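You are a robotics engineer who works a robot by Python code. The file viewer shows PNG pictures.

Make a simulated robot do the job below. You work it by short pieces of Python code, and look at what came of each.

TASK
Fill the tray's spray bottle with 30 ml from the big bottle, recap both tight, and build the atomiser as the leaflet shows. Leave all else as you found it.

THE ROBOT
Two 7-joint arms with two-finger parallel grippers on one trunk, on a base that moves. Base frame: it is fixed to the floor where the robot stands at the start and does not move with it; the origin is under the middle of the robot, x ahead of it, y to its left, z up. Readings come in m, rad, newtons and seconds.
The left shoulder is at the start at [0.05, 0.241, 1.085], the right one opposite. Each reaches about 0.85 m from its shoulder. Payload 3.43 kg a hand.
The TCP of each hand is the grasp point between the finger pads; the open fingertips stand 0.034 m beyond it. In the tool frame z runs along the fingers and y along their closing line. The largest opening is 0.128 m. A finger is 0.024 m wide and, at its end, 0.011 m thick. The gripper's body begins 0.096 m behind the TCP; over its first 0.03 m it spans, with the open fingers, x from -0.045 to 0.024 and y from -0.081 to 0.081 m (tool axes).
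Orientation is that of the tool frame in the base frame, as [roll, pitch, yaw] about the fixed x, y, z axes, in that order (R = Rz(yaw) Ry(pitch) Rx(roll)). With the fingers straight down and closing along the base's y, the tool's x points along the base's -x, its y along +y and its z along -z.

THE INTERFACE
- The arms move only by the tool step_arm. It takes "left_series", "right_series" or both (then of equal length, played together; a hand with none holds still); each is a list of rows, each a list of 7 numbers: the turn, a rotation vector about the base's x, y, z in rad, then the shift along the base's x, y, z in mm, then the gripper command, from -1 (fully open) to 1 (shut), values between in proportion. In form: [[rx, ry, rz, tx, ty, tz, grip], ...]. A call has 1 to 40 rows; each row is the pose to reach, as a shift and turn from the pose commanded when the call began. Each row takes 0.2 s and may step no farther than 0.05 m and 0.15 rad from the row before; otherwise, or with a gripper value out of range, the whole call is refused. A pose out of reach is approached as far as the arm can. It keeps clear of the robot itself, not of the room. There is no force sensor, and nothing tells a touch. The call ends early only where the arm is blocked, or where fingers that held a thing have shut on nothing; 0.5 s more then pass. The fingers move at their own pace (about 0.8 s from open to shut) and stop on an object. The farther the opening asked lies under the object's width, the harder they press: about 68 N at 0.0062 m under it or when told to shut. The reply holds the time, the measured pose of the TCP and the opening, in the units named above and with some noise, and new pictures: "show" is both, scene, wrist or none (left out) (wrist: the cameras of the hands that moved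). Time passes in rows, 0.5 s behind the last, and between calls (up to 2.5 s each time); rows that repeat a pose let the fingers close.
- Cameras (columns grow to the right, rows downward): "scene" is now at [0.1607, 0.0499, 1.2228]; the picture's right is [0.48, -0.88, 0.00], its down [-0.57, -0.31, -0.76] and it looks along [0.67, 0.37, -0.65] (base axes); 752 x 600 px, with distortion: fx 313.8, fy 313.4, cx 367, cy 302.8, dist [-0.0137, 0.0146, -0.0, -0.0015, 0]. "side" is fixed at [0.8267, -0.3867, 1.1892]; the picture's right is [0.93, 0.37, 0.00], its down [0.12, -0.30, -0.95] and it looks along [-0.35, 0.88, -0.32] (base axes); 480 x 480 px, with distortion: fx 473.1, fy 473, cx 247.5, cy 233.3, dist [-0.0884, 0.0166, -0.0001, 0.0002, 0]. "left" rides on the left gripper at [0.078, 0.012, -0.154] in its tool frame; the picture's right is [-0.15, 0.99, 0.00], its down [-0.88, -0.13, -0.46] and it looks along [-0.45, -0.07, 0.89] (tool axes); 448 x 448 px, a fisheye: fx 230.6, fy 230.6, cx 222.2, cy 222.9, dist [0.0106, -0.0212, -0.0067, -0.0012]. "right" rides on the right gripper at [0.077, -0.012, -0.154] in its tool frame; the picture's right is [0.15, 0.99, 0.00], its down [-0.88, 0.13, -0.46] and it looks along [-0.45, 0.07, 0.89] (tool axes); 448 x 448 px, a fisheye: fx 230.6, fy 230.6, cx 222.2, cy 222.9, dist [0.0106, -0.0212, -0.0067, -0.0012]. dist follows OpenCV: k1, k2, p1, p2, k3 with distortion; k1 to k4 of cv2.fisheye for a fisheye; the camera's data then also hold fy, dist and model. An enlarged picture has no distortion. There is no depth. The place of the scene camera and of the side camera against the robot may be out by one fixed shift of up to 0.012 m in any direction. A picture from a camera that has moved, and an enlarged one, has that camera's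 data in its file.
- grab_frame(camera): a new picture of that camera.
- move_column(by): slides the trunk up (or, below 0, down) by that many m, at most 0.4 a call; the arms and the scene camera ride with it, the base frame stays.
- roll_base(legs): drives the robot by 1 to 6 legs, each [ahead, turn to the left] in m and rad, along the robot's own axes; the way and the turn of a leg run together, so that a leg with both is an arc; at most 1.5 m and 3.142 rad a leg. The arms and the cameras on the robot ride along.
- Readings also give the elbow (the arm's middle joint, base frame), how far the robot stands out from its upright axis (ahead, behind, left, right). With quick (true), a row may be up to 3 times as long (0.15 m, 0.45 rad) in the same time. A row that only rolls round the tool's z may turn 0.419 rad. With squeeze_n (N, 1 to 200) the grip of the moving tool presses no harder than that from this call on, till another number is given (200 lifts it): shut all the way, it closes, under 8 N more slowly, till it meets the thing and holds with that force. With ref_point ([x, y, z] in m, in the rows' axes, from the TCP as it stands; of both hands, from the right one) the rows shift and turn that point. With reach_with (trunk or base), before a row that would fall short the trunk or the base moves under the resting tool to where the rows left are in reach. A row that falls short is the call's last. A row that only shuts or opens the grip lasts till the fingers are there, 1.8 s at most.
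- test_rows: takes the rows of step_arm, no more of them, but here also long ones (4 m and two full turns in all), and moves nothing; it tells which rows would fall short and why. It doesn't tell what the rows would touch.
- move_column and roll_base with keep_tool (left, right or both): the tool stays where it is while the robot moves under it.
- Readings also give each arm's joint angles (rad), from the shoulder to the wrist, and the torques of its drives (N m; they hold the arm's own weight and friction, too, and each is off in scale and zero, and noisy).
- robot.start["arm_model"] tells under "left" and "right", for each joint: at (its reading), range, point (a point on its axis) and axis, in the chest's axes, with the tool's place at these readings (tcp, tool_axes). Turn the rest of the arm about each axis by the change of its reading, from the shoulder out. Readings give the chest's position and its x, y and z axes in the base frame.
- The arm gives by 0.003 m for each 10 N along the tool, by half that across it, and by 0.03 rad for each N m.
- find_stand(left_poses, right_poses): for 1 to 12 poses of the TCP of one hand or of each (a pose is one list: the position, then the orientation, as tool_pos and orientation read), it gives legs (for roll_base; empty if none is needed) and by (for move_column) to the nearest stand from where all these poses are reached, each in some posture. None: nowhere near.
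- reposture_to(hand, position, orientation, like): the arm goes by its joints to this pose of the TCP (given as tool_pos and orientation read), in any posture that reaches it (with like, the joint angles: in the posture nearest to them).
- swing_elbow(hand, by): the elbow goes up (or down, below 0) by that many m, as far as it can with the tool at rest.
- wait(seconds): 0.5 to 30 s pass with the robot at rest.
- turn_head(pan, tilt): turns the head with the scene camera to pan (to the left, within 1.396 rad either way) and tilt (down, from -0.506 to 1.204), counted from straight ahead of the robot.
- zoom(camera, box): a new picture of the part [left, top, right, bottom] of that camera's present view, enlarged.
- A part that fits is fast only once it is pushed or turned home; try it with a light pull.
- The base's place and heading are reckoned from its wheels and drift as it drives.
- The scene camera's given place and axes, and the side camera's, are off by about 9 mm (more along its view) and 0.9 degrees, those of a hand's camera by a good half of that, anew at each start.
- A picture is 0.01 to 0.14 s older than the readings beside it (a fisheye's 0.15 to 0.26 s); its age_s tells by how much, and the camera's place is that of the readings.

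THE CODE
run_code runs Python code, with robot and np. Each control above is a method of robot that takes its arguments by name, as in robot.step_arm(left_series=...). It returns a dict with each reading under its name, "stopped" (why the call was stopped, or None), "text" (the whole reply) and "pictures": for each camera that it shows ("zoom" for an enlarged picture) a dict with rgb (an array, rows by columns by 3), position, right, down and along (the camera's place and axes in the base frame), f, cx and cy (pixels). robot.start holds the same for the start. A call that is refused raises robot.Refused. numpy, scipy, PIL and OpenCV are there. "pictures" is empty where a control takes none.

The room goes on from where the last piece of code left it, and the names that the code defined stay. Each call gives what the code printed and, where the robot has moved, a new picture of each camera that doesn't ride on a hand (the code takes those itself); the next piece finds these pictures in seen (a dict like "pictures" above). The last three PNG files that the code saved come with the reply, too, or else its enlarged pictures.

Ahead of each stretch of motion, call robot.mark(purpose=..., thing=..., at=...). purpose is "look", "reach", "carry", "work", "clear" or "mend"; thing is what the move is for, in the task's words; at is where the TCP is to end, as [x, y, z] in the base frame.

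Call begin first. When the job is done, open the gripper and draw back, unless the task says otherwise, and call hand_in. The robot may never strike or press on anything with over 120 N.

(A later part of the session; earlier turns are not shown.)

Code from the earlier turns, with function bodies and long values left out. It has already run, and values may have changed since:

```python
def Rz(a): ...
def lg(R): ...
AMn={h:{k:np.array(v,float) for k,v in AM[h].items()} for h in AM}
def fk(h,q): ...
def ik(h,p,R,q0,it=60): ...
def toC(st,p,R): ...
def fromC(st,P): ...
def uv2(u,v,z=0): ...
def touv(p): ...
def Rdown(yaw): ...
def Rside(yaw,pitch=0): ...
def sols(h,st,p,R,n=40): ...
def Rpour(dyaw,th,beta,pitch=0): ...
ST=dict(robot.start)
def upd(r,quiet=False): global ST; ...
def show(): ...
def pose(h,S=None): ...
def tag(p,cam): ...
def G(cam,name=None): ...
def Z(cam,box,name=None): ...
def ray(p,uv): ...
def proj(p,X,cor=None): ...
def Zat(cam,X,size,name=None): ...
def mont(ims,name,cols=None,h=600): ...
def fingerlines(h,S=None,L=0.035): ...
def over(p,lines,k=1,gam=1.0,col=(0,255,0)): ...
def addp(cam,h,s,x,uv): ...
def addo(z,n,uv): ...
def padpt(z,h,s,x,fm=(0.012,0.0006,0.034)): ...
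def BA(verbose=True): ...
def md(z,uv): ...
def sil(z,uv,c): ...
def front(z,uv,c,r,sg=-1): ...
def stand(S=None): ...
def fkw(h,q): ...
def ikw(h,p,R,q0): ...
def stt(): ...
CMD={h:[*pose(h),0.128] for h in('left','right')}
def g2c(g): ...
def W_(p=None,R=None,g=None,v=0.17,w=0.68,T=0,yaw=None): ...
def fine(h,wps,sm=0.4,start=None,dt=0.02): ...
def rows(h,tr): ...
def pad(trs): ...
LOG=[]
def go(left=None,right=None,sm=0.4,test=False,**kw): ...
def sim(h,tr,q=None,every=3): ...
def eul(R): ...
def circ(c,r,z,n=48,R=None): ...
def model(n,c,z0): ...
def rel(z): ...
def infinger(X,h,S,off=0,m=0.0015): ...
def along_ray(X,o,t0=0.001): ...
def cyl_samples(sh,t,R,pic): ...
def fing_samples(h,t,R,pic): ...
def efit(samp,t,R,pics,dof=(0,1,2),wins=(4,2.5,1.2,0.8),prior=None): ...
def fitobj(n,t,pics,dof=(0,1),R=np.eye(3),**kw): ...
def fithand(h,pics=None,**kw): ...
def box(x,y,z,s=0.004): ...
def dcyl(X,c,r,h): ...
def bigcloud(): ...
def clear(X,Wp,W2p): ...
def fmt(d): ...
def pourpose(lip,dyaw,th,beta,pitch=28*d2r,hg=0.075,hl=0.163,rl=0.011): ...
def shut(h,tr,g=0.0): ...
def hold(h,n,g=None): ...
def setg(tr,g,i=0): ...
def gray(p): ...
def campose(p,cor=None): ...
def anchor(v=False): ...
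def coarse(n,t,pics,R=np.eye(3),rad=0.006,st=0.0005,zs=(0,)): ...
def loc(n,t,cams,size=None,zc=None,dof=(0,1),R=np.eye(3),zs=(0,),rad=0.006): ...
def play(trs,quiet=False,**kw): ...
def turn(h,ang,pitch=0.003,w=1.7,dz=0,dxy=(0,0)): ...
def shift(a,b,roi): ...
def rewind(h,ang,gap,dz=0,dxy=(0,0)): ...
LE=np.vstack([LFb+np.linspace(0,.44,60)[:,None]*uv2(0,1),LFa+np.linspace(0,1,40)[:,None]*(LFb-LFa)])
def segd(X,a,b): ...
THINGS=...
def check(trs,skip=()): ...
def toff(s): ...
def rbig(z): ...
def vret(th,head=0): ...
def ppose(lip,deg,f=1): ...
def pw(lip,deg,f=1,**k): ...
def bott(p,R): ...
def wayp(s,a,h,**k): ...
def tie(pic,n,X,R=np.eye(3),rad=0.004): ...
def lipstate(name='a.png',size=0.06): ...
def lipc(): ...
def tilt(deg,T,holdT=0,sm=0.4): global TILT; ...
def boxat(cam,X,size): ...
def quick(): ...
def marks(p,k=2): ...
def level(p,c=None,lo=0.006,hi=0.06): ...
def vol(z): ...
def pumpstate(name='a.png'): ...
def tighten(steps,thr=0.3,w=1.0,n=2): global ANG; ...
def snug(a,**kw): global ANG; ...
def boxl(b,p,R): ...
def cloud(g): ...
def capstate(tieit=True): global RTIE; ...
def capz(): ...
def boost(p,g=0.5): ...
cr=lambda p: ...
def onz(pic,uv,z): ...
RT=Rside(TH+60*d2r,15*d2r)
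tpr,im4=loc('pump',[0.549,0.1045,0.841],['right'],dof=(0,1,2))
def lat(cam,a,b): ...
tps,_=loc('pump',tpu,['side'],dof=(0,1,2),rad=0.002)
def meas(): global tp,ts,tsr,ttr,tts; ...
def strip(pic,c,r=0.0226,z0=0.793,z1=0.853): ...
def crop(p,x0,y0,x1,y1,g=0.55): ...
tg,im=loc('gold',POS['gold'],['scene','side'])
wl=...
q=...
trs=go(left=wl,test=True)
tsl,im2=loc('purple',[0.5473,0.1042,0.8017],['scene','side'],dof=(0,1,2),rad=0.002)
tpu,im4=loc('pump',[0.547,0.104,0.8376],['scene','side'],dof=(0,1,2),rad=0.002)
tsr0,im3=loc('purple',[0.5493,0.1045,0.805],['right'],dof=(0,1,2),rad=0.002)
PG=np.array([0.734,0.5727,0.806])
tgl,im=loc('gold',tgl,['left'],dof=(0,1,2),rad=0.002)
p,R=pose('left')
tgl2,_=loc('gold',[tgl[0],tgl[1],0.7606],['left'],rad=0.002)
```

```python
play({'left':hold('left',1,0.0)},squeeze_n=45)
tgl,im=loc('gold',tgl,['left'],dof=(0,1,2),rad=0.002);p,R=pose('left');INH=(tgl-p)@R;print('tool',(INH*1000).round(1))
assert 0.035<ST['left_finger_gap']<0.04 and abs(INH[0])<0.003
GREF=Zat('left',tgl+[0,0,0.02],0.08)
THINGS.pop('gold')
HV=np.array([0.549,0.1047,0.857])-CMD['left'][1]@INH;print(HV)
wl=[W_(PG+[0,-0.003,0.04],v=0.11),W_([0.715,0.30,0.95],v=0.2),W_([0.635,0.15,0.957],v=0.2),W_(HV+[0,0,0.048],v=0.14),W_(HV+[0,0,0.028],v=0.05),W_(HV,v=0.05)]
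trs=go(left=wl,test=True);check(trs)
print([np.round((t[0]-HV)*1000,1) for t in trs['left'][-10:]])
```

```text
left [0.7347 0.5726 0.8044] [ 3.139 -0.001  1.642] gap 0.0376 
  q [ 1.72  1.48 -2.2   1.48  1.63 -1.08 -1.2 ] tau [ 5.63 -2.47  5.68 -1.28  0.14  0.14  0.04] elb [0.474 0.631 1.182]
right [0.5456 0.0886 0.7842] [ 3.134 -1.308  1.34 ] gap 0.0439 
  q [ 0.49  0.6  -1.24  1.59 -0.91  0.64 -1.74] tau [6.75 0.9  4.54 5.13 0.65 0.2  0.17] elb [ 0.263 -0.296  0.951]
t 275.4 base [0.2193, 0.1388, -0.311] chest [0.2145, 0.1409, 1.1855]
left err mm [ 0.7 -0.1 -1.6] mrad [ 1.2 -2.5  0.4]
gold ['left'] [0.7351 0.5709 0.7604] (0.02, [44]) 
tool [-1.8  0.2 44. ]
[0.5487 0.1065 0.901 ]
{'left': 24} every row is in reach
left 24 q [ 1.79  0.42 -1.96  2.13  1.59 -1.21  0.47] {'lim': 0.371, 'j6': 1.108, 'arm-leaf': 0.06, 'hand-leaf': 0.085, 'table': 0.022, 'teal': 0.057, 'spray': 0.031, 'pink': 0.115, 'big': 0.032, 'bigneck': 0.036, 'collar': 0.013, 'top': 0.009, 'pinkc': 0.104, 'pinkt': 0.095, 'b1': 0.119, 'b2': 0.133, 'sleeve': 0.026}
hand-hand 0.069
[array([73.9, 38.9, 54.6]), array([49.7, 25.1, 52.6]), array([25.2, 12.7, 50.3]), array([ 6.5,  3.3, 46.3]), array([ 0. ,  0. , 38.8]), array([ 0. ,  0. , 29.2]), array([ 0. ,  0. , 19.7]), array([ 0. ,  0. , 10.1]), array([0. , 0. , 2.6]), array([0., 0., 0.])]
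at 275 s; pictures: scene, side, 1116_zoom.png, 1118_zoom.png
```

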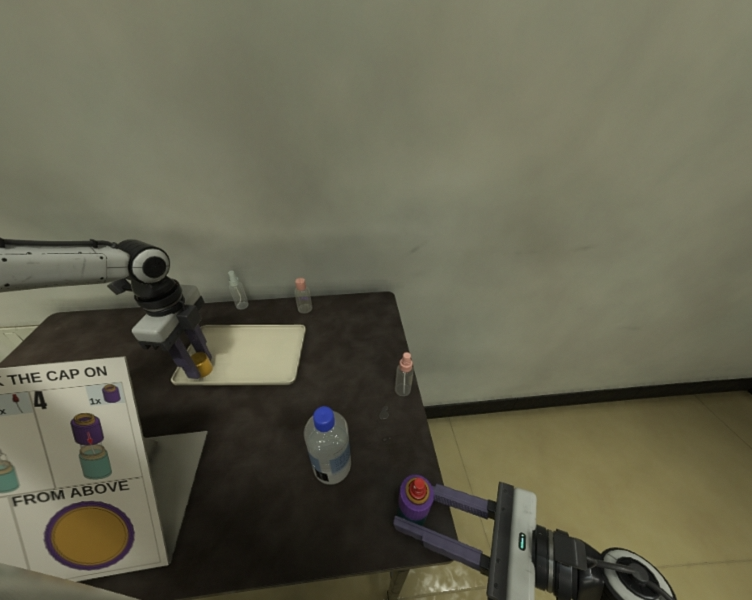

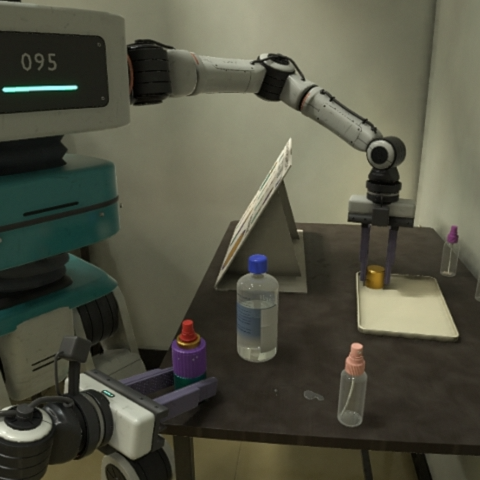

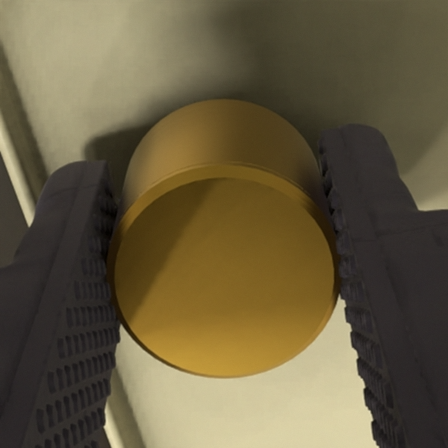

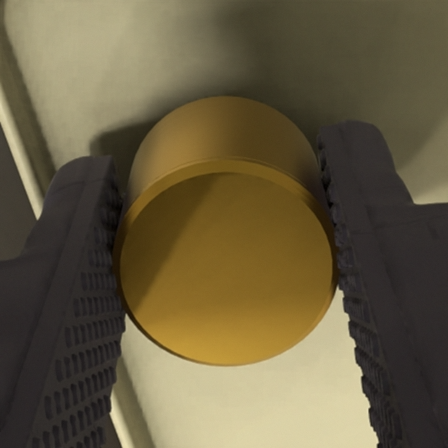

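```python
robot.mark(purpose='carry',thing='gold cap of the atomiser',at=[float(x) for x in HV])
play(trs)
def measg():
    global tgl,tgs,tgr,tpr,tps,tgj,tpj
    anchor();p,R=pose('left')
    tgl,im=loc('gold',p+R@INH,['left'],dof=(0,1,2),rad=0.002);print('tool',(((tgl-p)@R)*1000).round(1))
    tgj,imj=loc('gold',tgl-[0.0014,0.0004,0],['scene','side'],dof=(0,1,2),rad=0.003)
    tpj,imp=loc('purple',tsl,['scene','side'],rad=0.002)
    tgs,im2=loc('gold',tgj,['side'],dof=(0,1,2),rad=0.002)
    tps,_=loc('purple',tsl,['side'],rad=0.002)
    tgr,im3=loc('gold',tgl+[0,0,0.001],['right'],dof=(0,1,2),zs=(-0.002,0,0.002),rad=0.003)
    tpr,im5=loc('purple',tsr0,['right'],dof=(0,1,2),rad=0.002)
    L=[lat('side',tgs,tps),lat('right',tgr,tpr)];print([round(l[1]*1000,2) for l in L],np.linalg.solve([l[0] for l in L],[l[1] for l in L])*1000)
    X=np.array([0.547,0.104,0.85])
    mont(im+imj+im3+[Zat('side',X,0.1),Zat('right',X,0.1)],'a.png',3,500)
measg()
```

```text
left [0.5487 0.1046 0.9001] [ 3.139 -0.001  1.642] gap 0.0376 
  q [ 1.73  0.44 -1.89  2.13  1.56 -1.28  0.48] tau [10.67 -0.64  5.51 -0.27  0.06  0.16  0.08] elb [0.644 0.377 1.223]
right [0.5456 0.0886 0.7842] [ 3.134 -1.308  1.34 ] gap 0.0439 
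  q [ 0.49  0.6  -1.24  1.59 -0.91  0.64 -1.74] tau [6.41 0.7  4.72 4.65 0.59 0.2  0.12] elb [ 0.264 -0.298  0.951]
t 280.5 base [0.2193, 0.1388, -0.311] chest [0.2145, 0.1409, 1.1851]
left err mm [-0.  -1.9 -0.9] mrad [ 1.2 -2.5  0.4]
gold ['left'] [0.549  0.1027 0.8557] (0.02, [43]) 
tool [-2.   0.  44.4]
gold ['scene', 'side'] [0.5462 0.1026 0.8565] (0.11, [15, 52]) 
purple ['scene', 'side'] [0.5472 0.1045 0.8026] (0.21, [43, 146]) 
gold ['side'] [0.5495 0.0974 0.8602] (0.06, [61]) 
purple ['side'] [0.5475 0.1038 0.8026] (0.14, [145]) 
gold ['right'] [0.5506 0.1057 0.8564] (0.06, [43]) 
purple ['right'] [0.5493 0.1032 0.8027] (0.09, [156]) 
[np.float64(-1.52), np.float64(0.41)] [-0.3984 -2.3139]
at 281 s; pictures: scene, side, a.png
```

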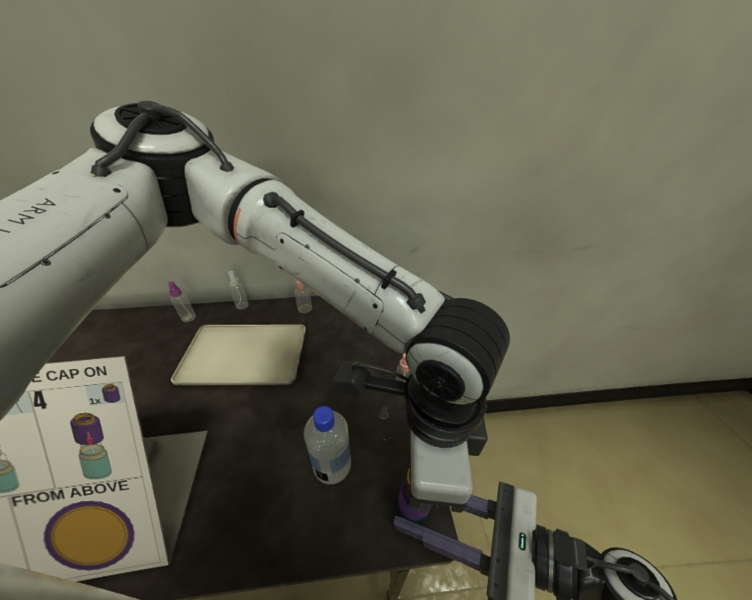

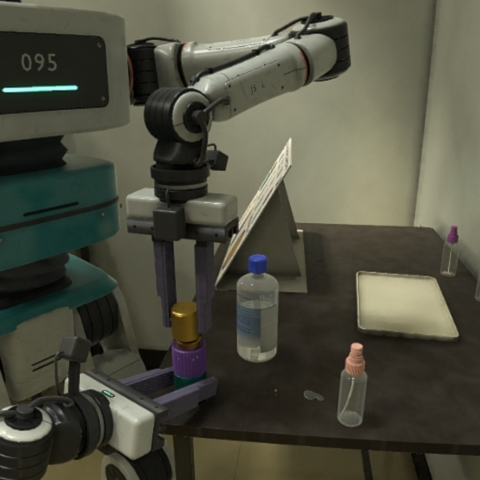

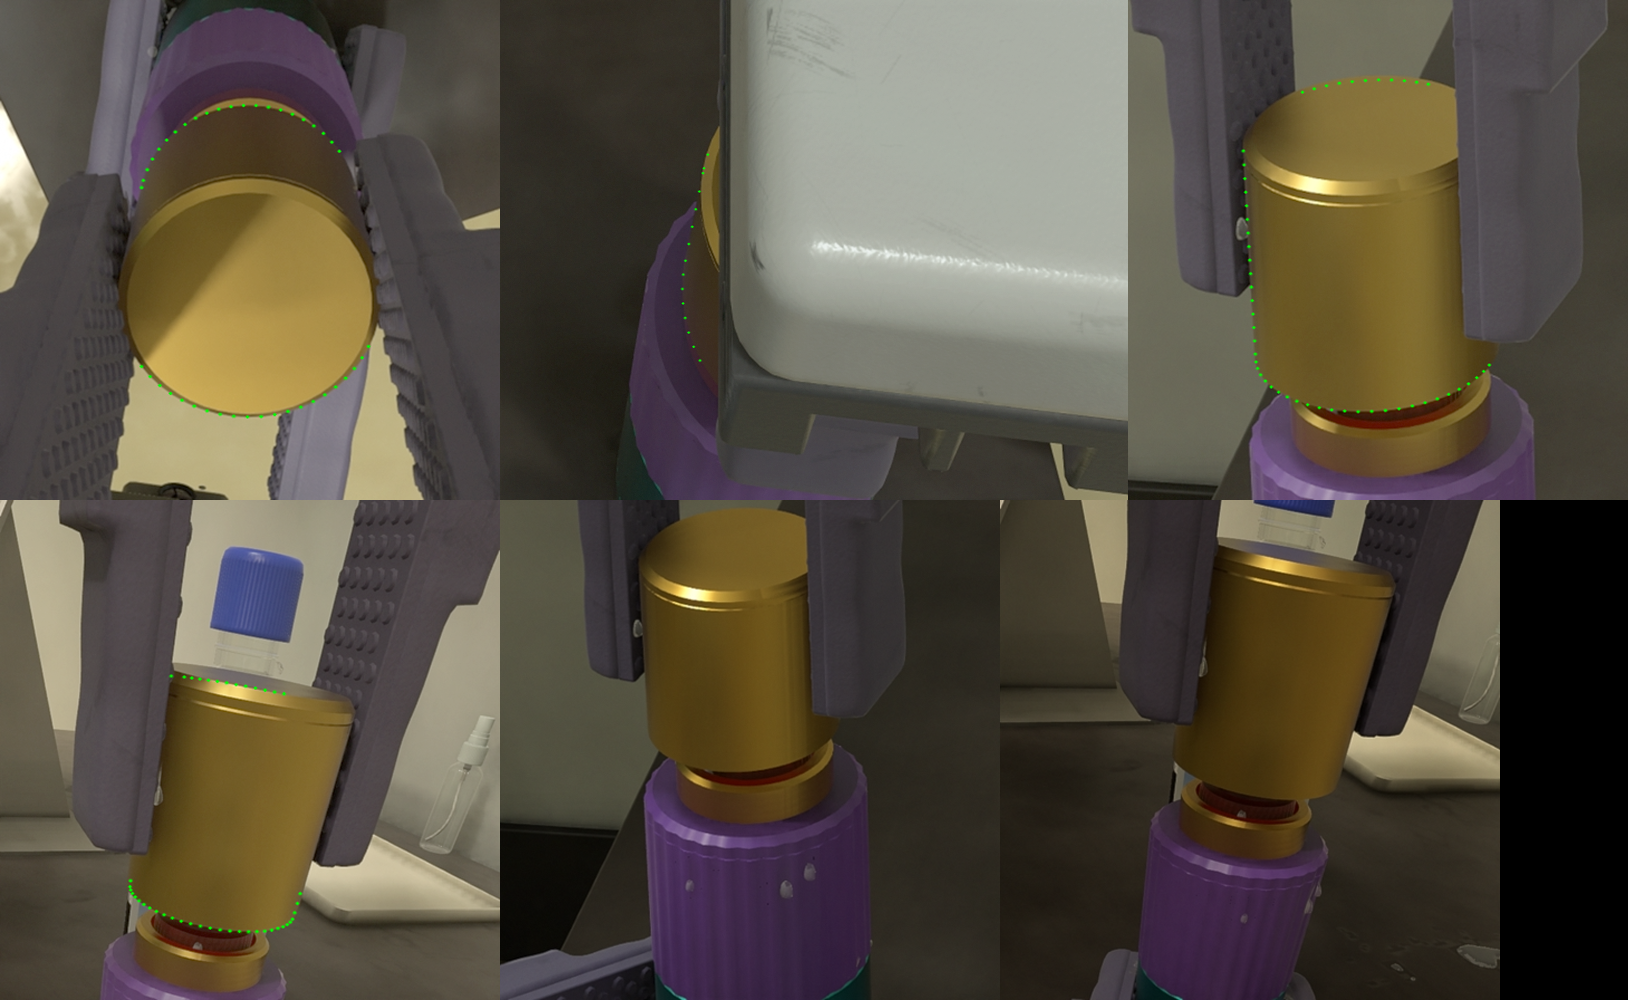

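```python
go(left=[W_([0.5494,0.108,0.8958],v=0.02)],sm=0.2)
measg()
```

```text
left [0.5501 0.1087 0.8957] [ 3.139 -0.001  1.642] gap 0.0376 
  q [ 1.72  0.45 -1.9   2.13  1.54 -1.27  0.48] tau [10.31  0.13  5.66 -0.36  0.1   0.18  0.04] elb [0.644 0.378 1.221]
right [0.5456 0.0887 0.7842] [ 3.134 -1.308  1.34 ] gap 0.0439 
  q [ 0.49  0.6  -1.24  1.59 -0.91  0.64 -1.74] tau [6.64 0.98 4.57 5.03 0.68 0.25 0.14] elb [ 0.264 -0.298  0.951]
t 281.4 base [0.2193, 0.1388, -0.311] chest [0.2145, 0.1409, 1.1851]
left err mm [ 0.7  0.7 -0.1] mrad [ 1.2 -2.5  0.4]
gold ['left'] [0.5504 0.1069 0.8514] (0.01, [43]) 
tool [-1.9  0.  44.3]
gold ['scene', 'side'] [0.5473 0.1057 0.8508] (0.11, [8, 42]) 
purple ['scene', 'side'] [0.5471 0.1046 0.8026] (0.16, [21, 130]) 
gold ['side'] [0.5502 0.1009 0.8542] (0.07, [63]) 
purple ['side'] [0.5474 0.1038 0.8026] (0.14, [140]) 
gold ['right'] [0.5486 0.1021 0.8529] (0.01, [61]) 
purple ['right'] [0.5492 0.1031 0.803 ] (0.11, [143]) 
[np.float64(0.9), np.float64(-0.24)] [0.2358 1.3758]
at 281 s; pictures: scene, side, a.png
```

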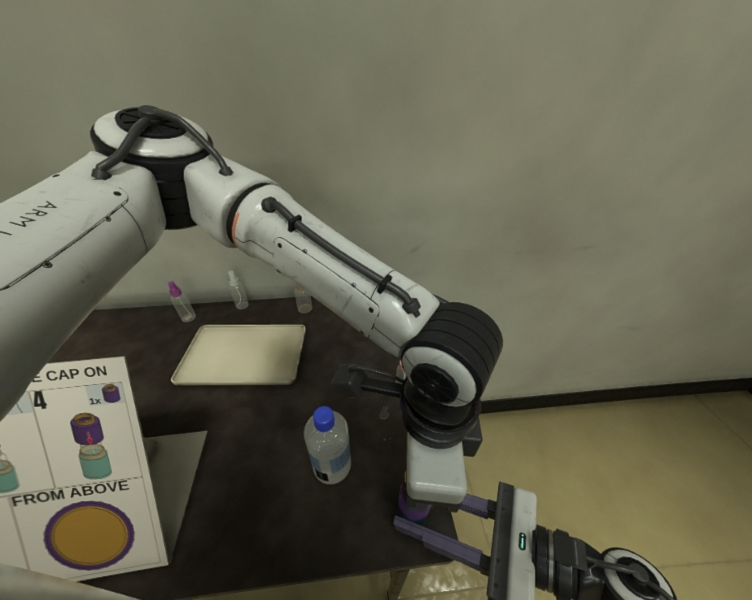

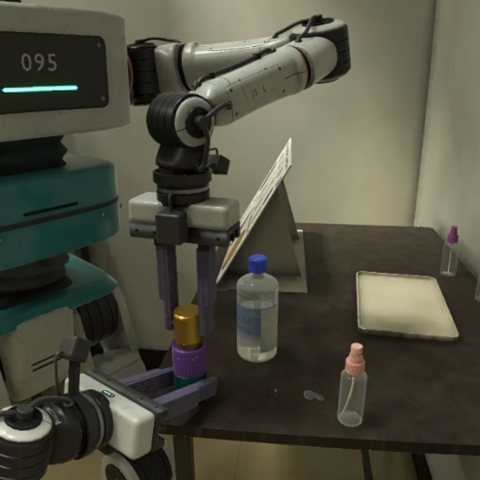

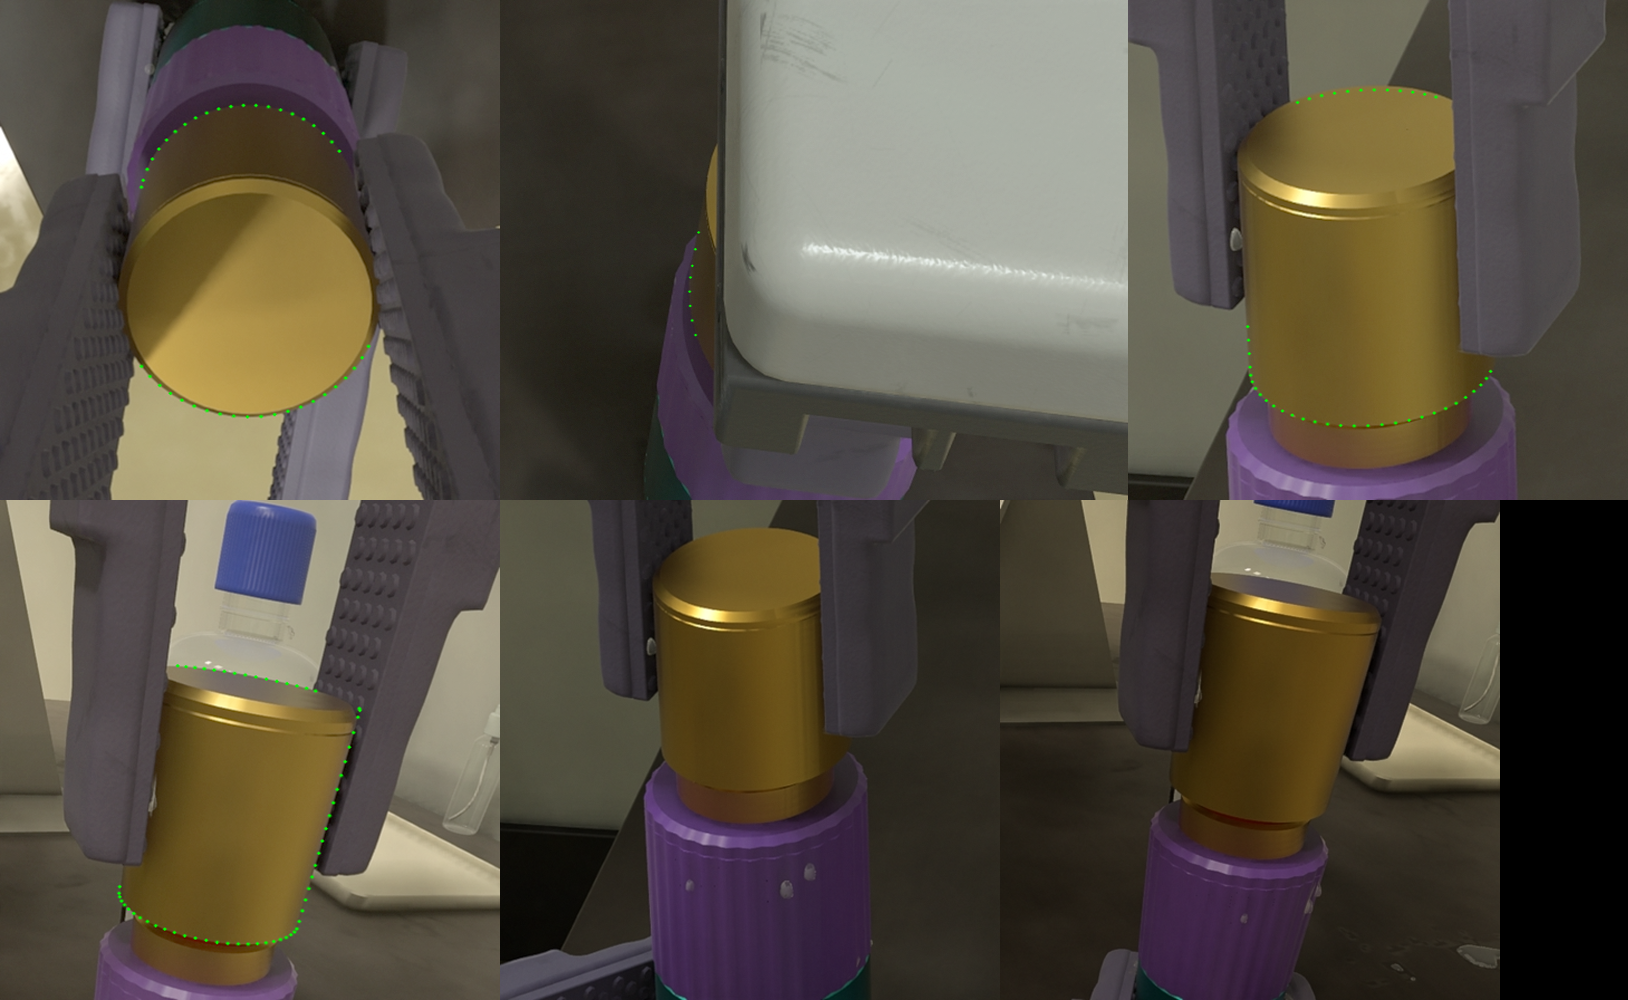

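```python
robot.mark(purpose='work',thing='gold cap of the atomiser',at=[0.5495,0.1072,0.885])
go(left=[W_([0.5495,0.1072,0.895],T=0.2),W_([0.5495,0.1072,0.881],v=0.015)],sm=0.2)
measg()
```

```text
left [0.5494 0.1078 0.8853] [ 3.139 -0.003  1.642] gap 0.0376 
  q [ 1.7   0.44 -1.92  2.12  1.51 -1.27  0.48] tau [ 7.02 -1.64  3.46 -1.3  -0.29  0.7   0.04] elb [0.646 0.375 1.214]
right [0.5456 0.0885 0.784 ] [ 3.139 -1.312  1.335] gap 0.0439 
  q [ 0.48  0.6  -1.24  1.59 -0.9   0.64 -1.75] tau [6.33 0.   4.59 5.51 0.74 0.53 0.1 ] elb [ 0.264 -0.297  0.95 ]
t 283.0 base [0.2193, 0.1388, -0.311] chest [0.214, 0.1411, 1.1852]
left err mm [-0.1  0.6  4.3] mrad [ 3.2 -2.4  0.4]
gold ['left'] [0.5497 0.1061 0.8411] (0.01, [43]) 
tool [-1.8  0.  44.1]
gold ['scene', 'side'] [0.5464 0.1056 0.8407] (0.09, [11, 40]) 
purple ['scene', 'side'] [0.5478 0.1026 0.8026] (0.08, [17, 117]) 
gold ['side'] [0.55   0.0994 0.8451] (0.06, [62]) 
purple ['side'] [0.5478 0.1027 0.8026] (0.09, [114]) 
gold ['right'] [0.5486 0.1013 0.8428] (0.06, [61]) 
purple ['right'] [0.5494 0.1033 0.8019] (0.09, [127]) 
[np.float64(0.21), np.float64(-0.02)] [0.0764 0.2765]
at 283 s; pictures: scene, side, a.png
```

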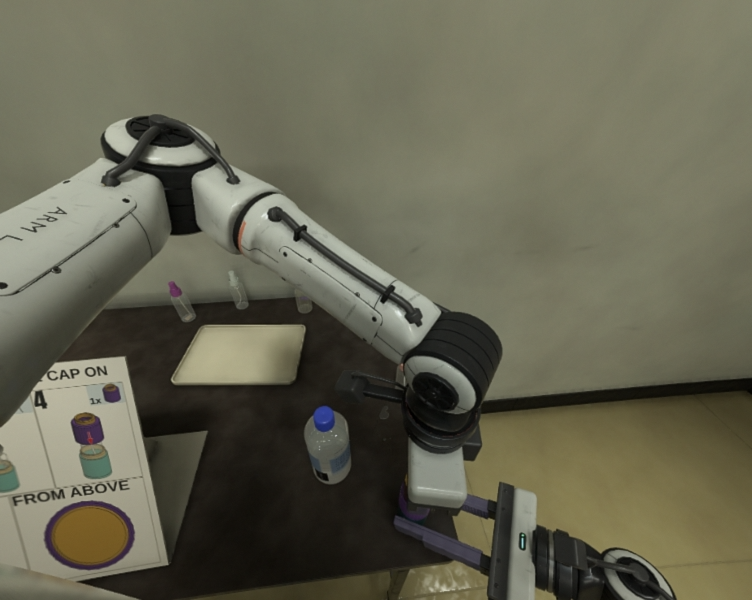

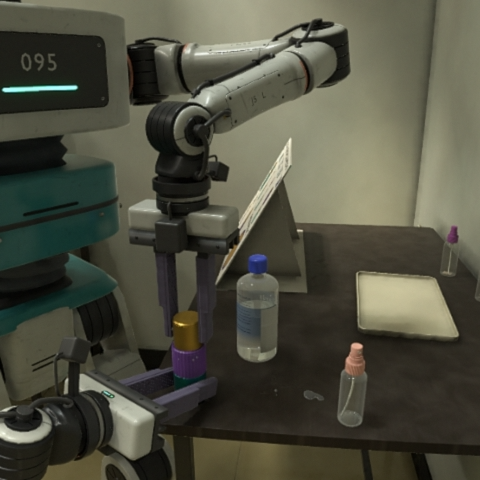

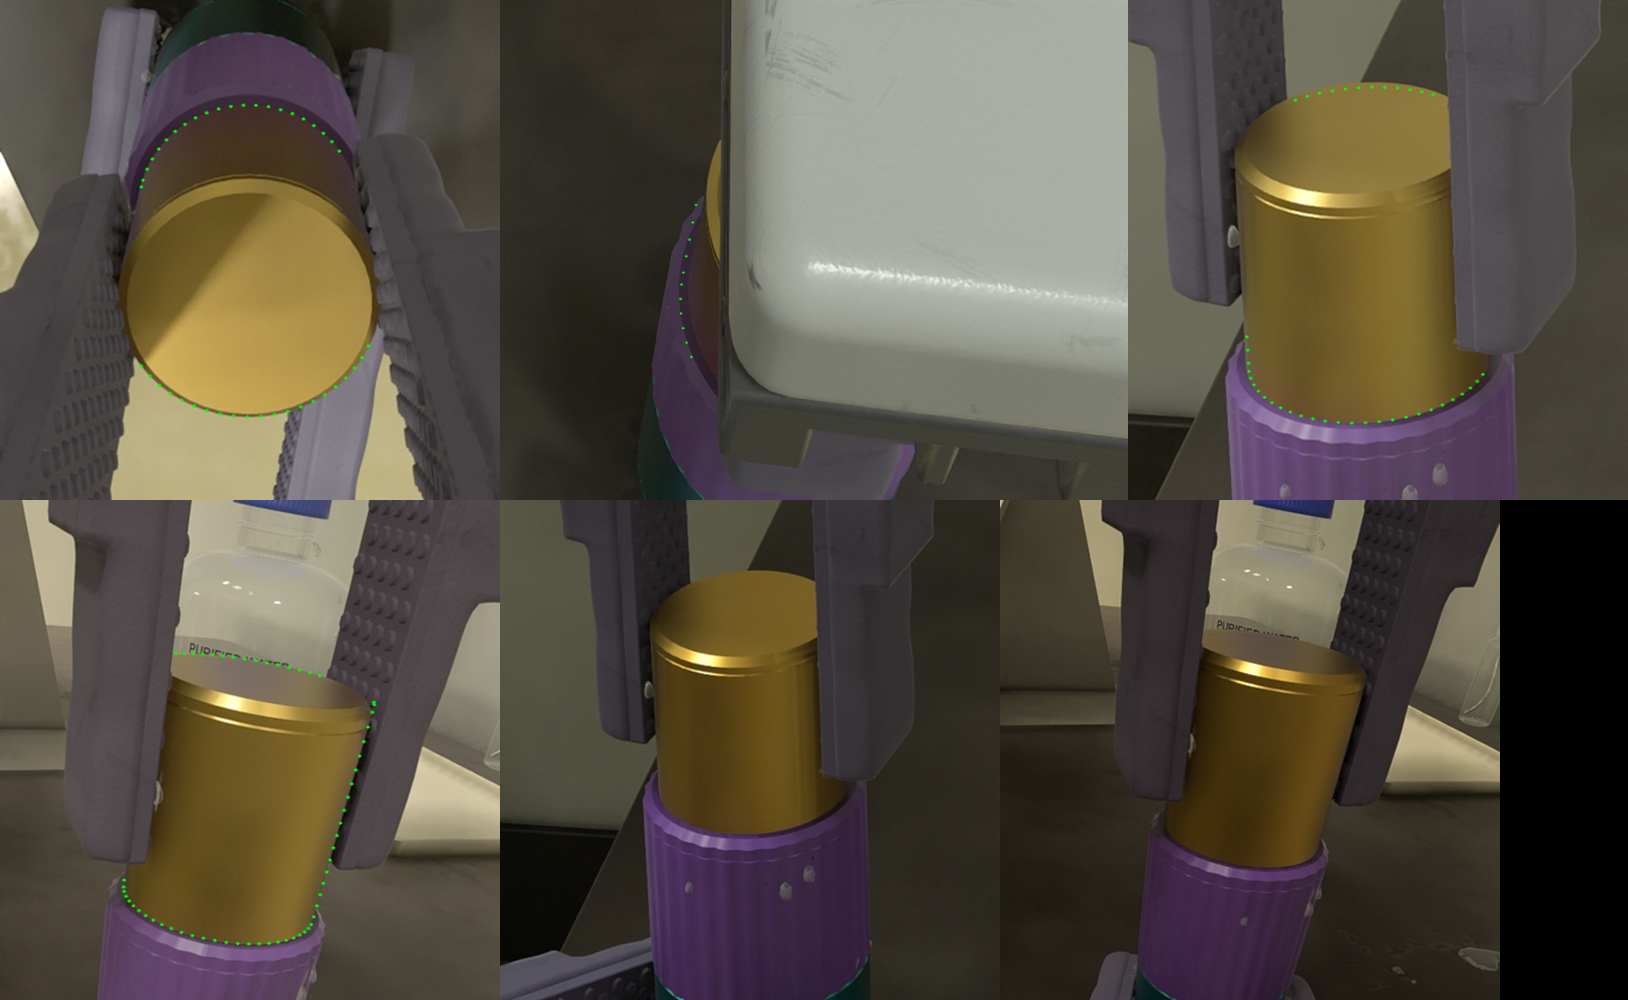

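```python
XG=np.array([0.547,0.104,0.842])
def snap(): return [Zat('side',XG,0.06),Zat('right',XG,0.06)]
S0=snap()
go(left=[W_([0.5495,0.1074,0.877],v=0.012)],sm=0.2);S1=snap()
go(left=[W_([0.5495,0.1074,0.888],v=0.02)],sm=0.2);S2=snap()
mont([S0[0],S1[0],S2[0],S0[1],S1[1],S2[1]],'a.png',3,500)
mont([strip(S[0],(0.5473,0.1044),0.0193,0.825,0.865) for S in(S0,S1,S2)]+[strip(S[1],(0.5493,0.1033),0.0193,0.825,0.865) for S in(S0,S1,S2)],'b.png',6,500)
```

```text
left [0.5493 0.1074 0.885 ] [ 3.137 -0.001  1.641] gap 0.0376 
  q [ 1.69  0.44 -1.92  2.12  1.51 -1.26  0.48] tau [ 4.32 -1.04  0.75 -1.22 -0.65  1.08  0.06] elb [0.645 0.378 1.214]
right [0.5456 0.0884 0.7839] [ 3.137 -1.314  1.335] gap 0.0439 
  q [ 0.48  0.6  -1.23  1.58 -0.9   0.64 -1.75] tau [ 6.31 -0.87  4.26  6.2   0.81  0.88  0.03] elb [ 0.262 -0.296  0.952]
t 283.8 base [0.2193, 0.1388, -0.311] chest [0.2132, 0.1397, 1.1836]
left err mm [-0.2  0.   8. ] mrad [ 1.3 -4.5 -0.6]
left [0.5495 0.1085 0.8871] [-3.141  0.004  1.643] gap 0.0378 
  q [ 1.7   0.45 -1.91  2.13  1.51 -1.26  0.48] tau [11.41 -0.78  5.85 -0.3  -0.06 -0.3   0.11] elb [0.645 0.379 1.215]
right [0.5464 0.0902 0.7855] [-3.139 -1.312  1.33 ] gap 0.0439 
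  q [ 0.49  0.6  -1.24  1.59 -0.9   0.64 -1.74] tau [6.13 0.93 4.14 4.82 0.45 0.39 0.06] elb [ 0.264 -0.297  0.954]
t 285.0 base [0.2193, 0.1388, -0.311] chest [0.2145, 0.1406, 1.1846]
left err mm [ 0.   1.1 -0.9] mrad [-4.   0.3  1.4]
at 285 s; pictures: scene, side, a.png, b.png
```

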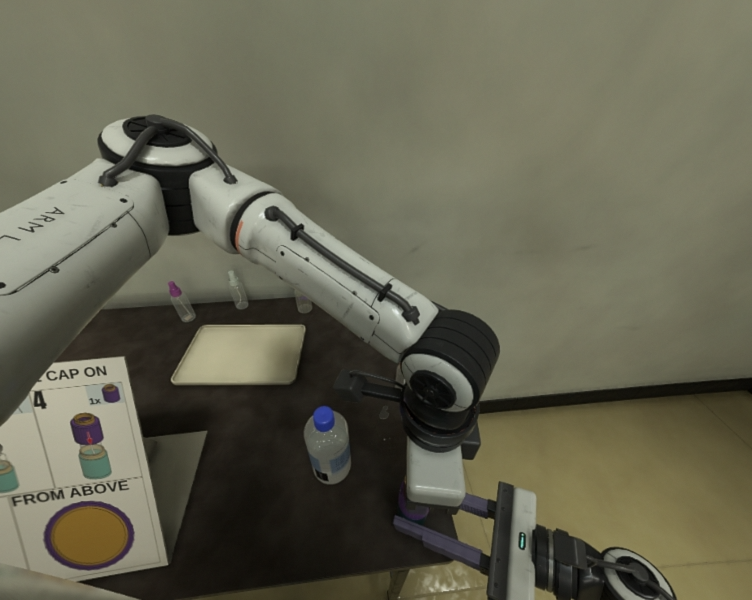

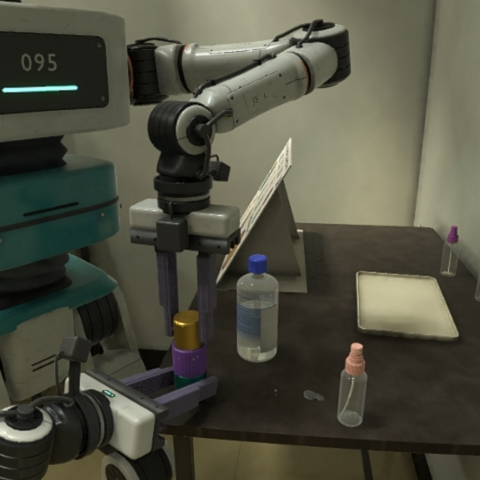

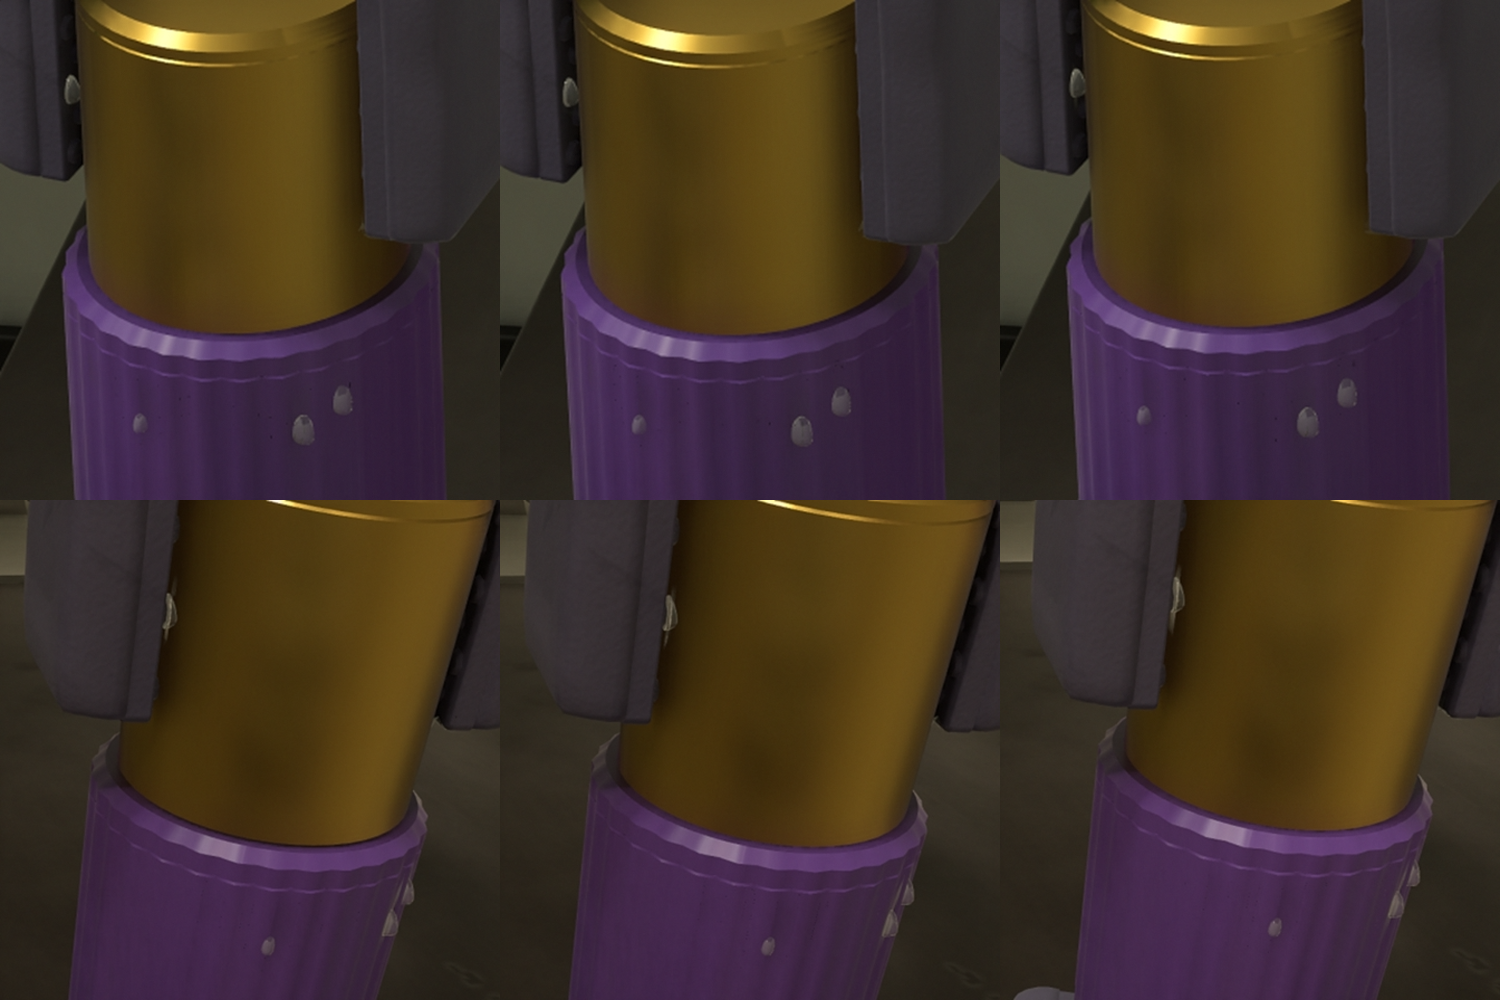

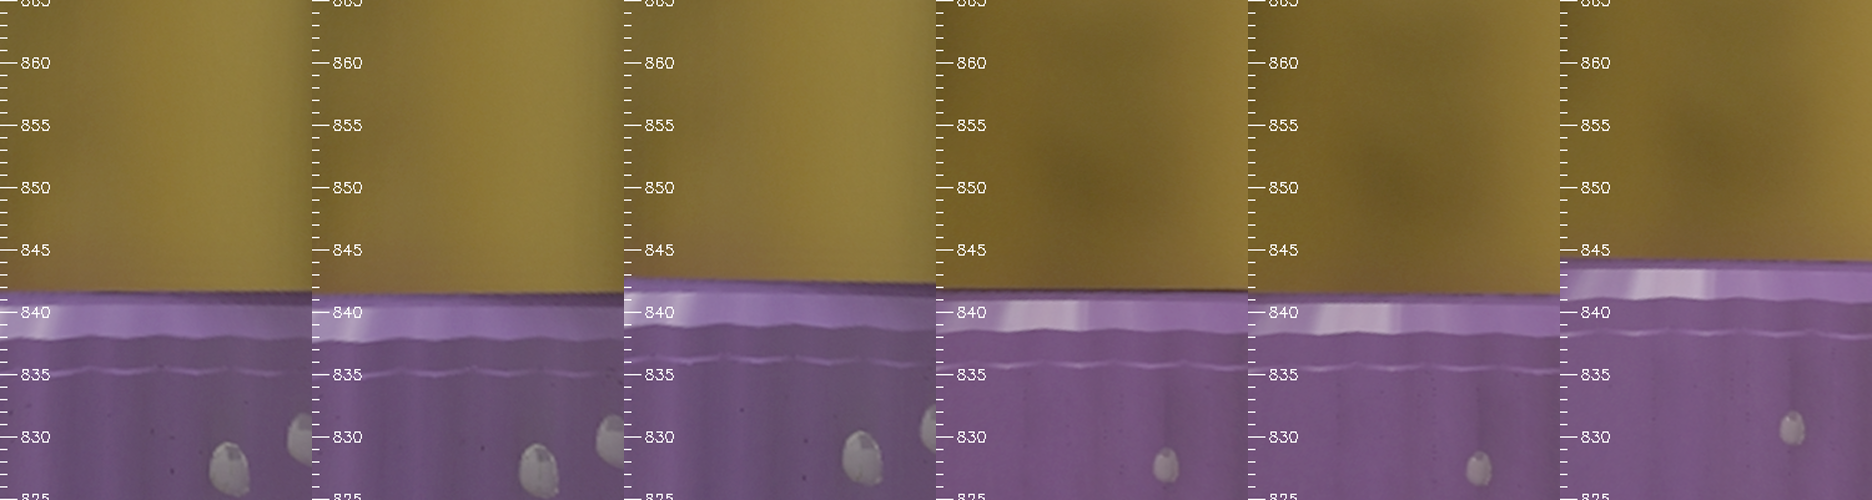

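```python
robot.mark(purpose='clear',thing='base of the atomiser',at=[float(x) for x in CMD['right'][0]])
play({'right':hold('right',1,0.075)})
S3=snap()
mont([strip(S[0],(0.5473,0.1044),0.0193,0.825,0.865) for S in(S1,S2,S3)]+[strip(S[1],(0.5493,0.1033),0.0193,0.825,0.865) for S in(S1,S2,S3)],'b.png',6,500)
anchor()
tt5,im=loc('teal',[0.5475,0.105,0.758],['side','scene'],dof=(0,1,2),rad=0.002)
mont([Zat('side',np.array([0.547,0.104,0.82]),0.16),Zat('right',np.array([0.547,0.104,0.82]),0.16),im[0]],'a.png',3,600)
for l in LOG:
    if 15<l['time']<36: 
        p,R=pose('left',l);print(l['time'],p,round(np.arctan2(-R[1,0],-R[0,0]),2),l['left_finger_gap'])
```

```text
left [0.5496 0.1085 0.8874] [3.139 0.    1.643] gap 0.0378 
  q [ 1.7   0.44 -1.91  2.13  1.52 -1.27  0.48] tau [10.54 -0.83  5.84 -0.14  0.13  0.1   0.03] elb [0.644 0.377 1.215]
right [0.5449 0.0902 0.7844] [-3.14  -1.312  1.333] gap 0.0749 
  q [ 0.48  0.6  -1.24  1.59 -0.9   0.64 -1.74] tau [7.02 1.74 4.39 5.07 0.58 0.17 0.17] elb [ 0.262 -0.295  0.949]
t 285.8 base [0.2193, 0.1388, -0.311] chest [0.2145, 0.1406, 1.1846]
right err mm [-0.3  0.9 -0.4] mrad [ 3.  -0.3  2.3]
teal ['side', 'scene'] [0.549  0.1021 0.7582] (0.09, [101, 22]) 
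16.1 [0.8118 0.5794 0.8648] 0.2 0.0707
19.5 [0.8141 0.5799 0.8099] 0.2 0.0442
26.2 [0.551  0.1056 0.8058] -2.85 0.0442
26.9 [0.5503 0.1042 0.8061] -2.85 0.0564
31.7 [0.5944 0.2433 0.9639] 1.93 0.0564
35.1 [0.5943 0.244  0.9374] 1.93 0.0415
at 286 s; pictures: scene, side, b.png, a.png
```

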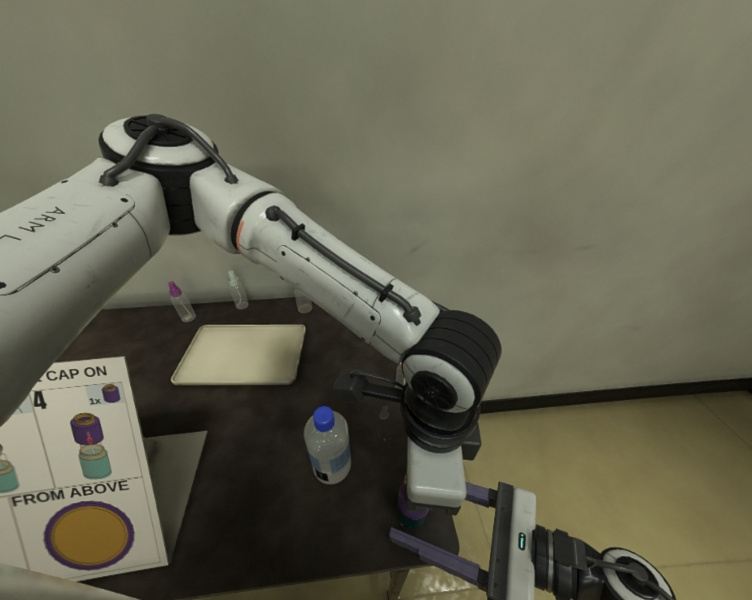

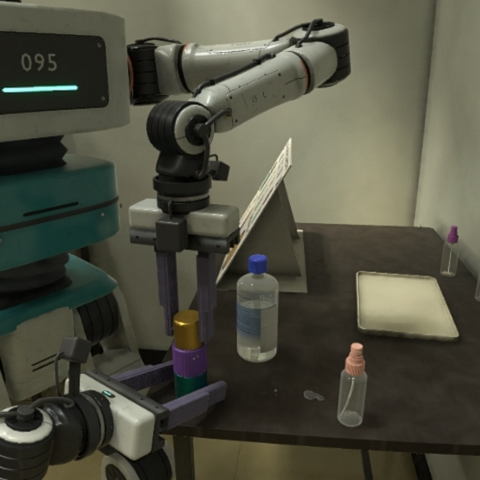

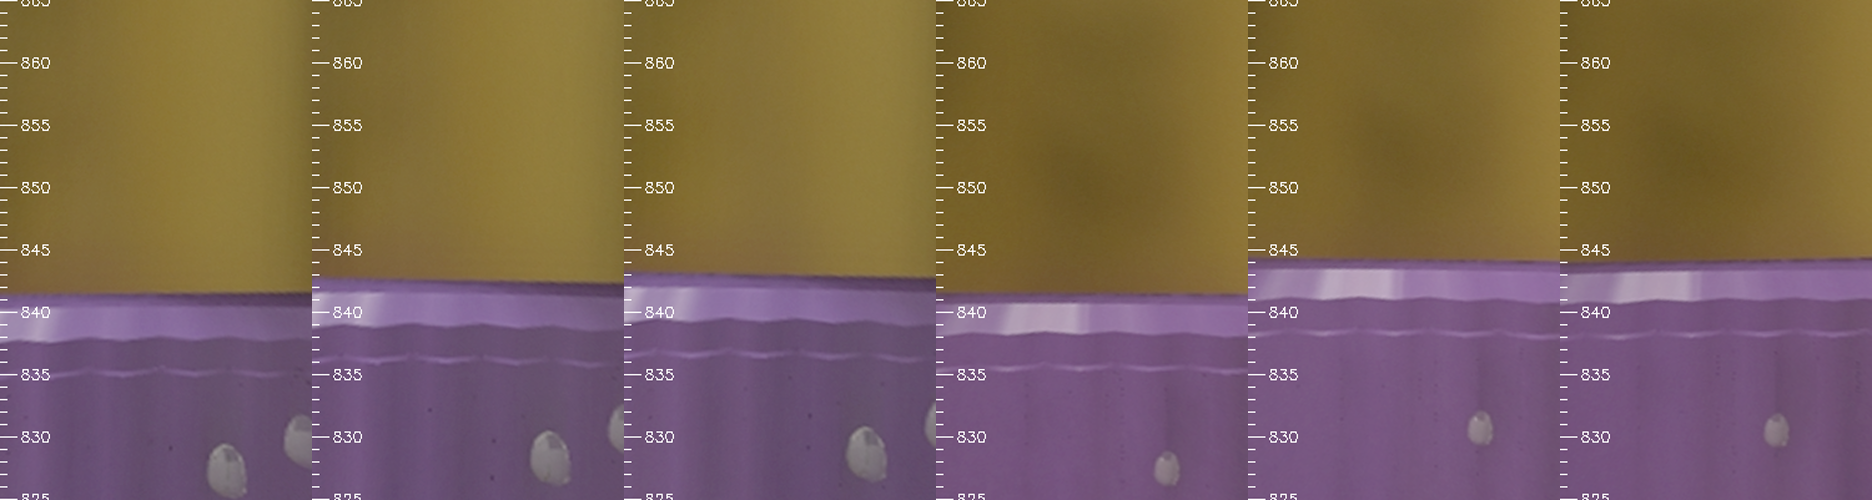

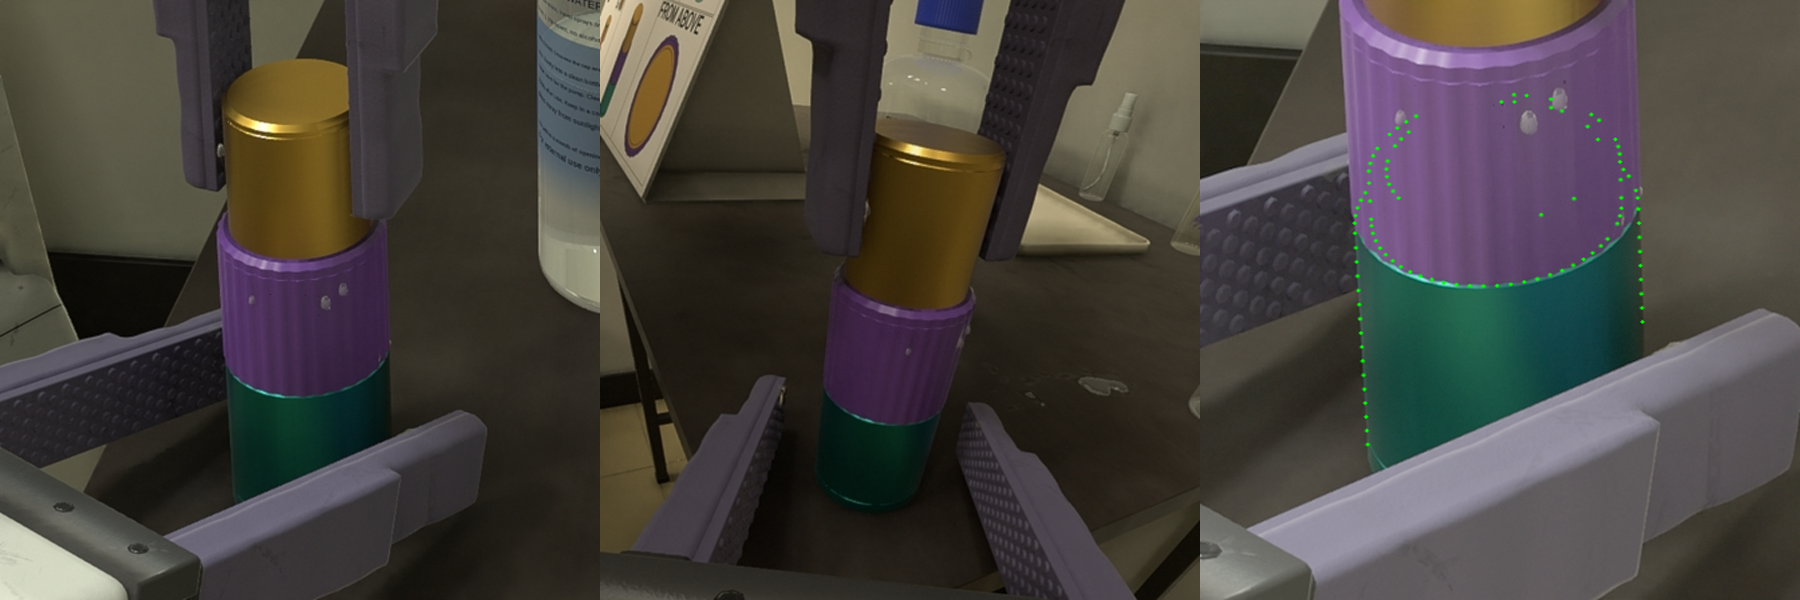

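```python
pl=CMD['left'][0].copy();PF=np.array([0.8133,0.580,0.8885])
wl=[W_(pl+[0,0,0.025],T=0.8),W_([0.66,0.155,0.918],v=0.15),W_([0.725,0.27,0.92],v=0.17),W_(PF+[-0.006,-0.02,0.028],v=0.17),W_(PF+[0,0,0.012],v=0.07),W_(PF,v=0.02)]
pr=CMD['right'][0].copy()
wr=[W_(pr-RT[:,2]*0.08,v=0.14),W_(pr-RT[:,2]*0.15+[0,0,0.04],v=0.14)]
trs=go(left=wl,right=wr,test=True,sm=0.5);check(trs,skip=())
t2,n=pad(trs)
m={}
for (p,R,g),(p2,R2,g2_) in zip(t2['left'],t2['right']):
    c=p[:2]+[0,-0.002]
    for k in('big','pink','b1','b2'): m[k]=min(m.get(k,9),np.linalg.norm(c-THINGS[k][0])-THINGS[k][1]-0.023)
    X=cloud(g2_)@R2.T+p2;X=X[X[:,2]>p[2]-0.135]
    m['right']=min(m.get('right',9),(np.linalg.norm(X[:,:2]-c,axis=1)-0.023).min())
print(m)
```

```text
{'left': 29, 'right': 9} every row is in reach
left 29 q [ 1.72  1.3  -1.99  1.17  1.72 -1.34 -1.35] {'lim': 0.38, 'j6': 1.271, 'arm-leaf': 0.108, 'hand-leaf': 0.131, 'table': 0.098, 'teal': 0.045, 'spray': 0.019, 'pink': 0.075, 'big': 0.038, 'bigneck': 0.05, 'collar': 0.005, 'top': 0.004, 'pinkc': 0.066, 'pinkt': 0.062, 'b1': 0.099, 'b2': 0.082, 'sleeve': 0.014}
right 29 q [ 0.47  1.02 -1.05  1.8  -0.7   0.87 -1.78] {'lim': 0.711, 'j6': 0.645, 'arm-leaf': 0.528, 'hand-leaf': 0.319, 'table': 0.01, 'teal': 0.013, 'spray': 0.02, 'pink': 0.15, 'big': 0.1, 'bigneck': 0.118, 'collar': 0.024, 'top': 0.028, 'pinkc': 0.154, 'pinkt': 0.158, 'b1': 0.645, 'b2': 0.579, 'sleeve': 0.013}
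hand-hand 0.061
{'big': np.float64(0.047740321515355365), 'pink': np.float64(0.05763149860837307), 'b1': np.float64(0.10575165039764617), 'b2': np.float64(0.09565754418059635), 'right': np.float64(0.014178857467744076)}
at 286 s; pictures: scene, side
```

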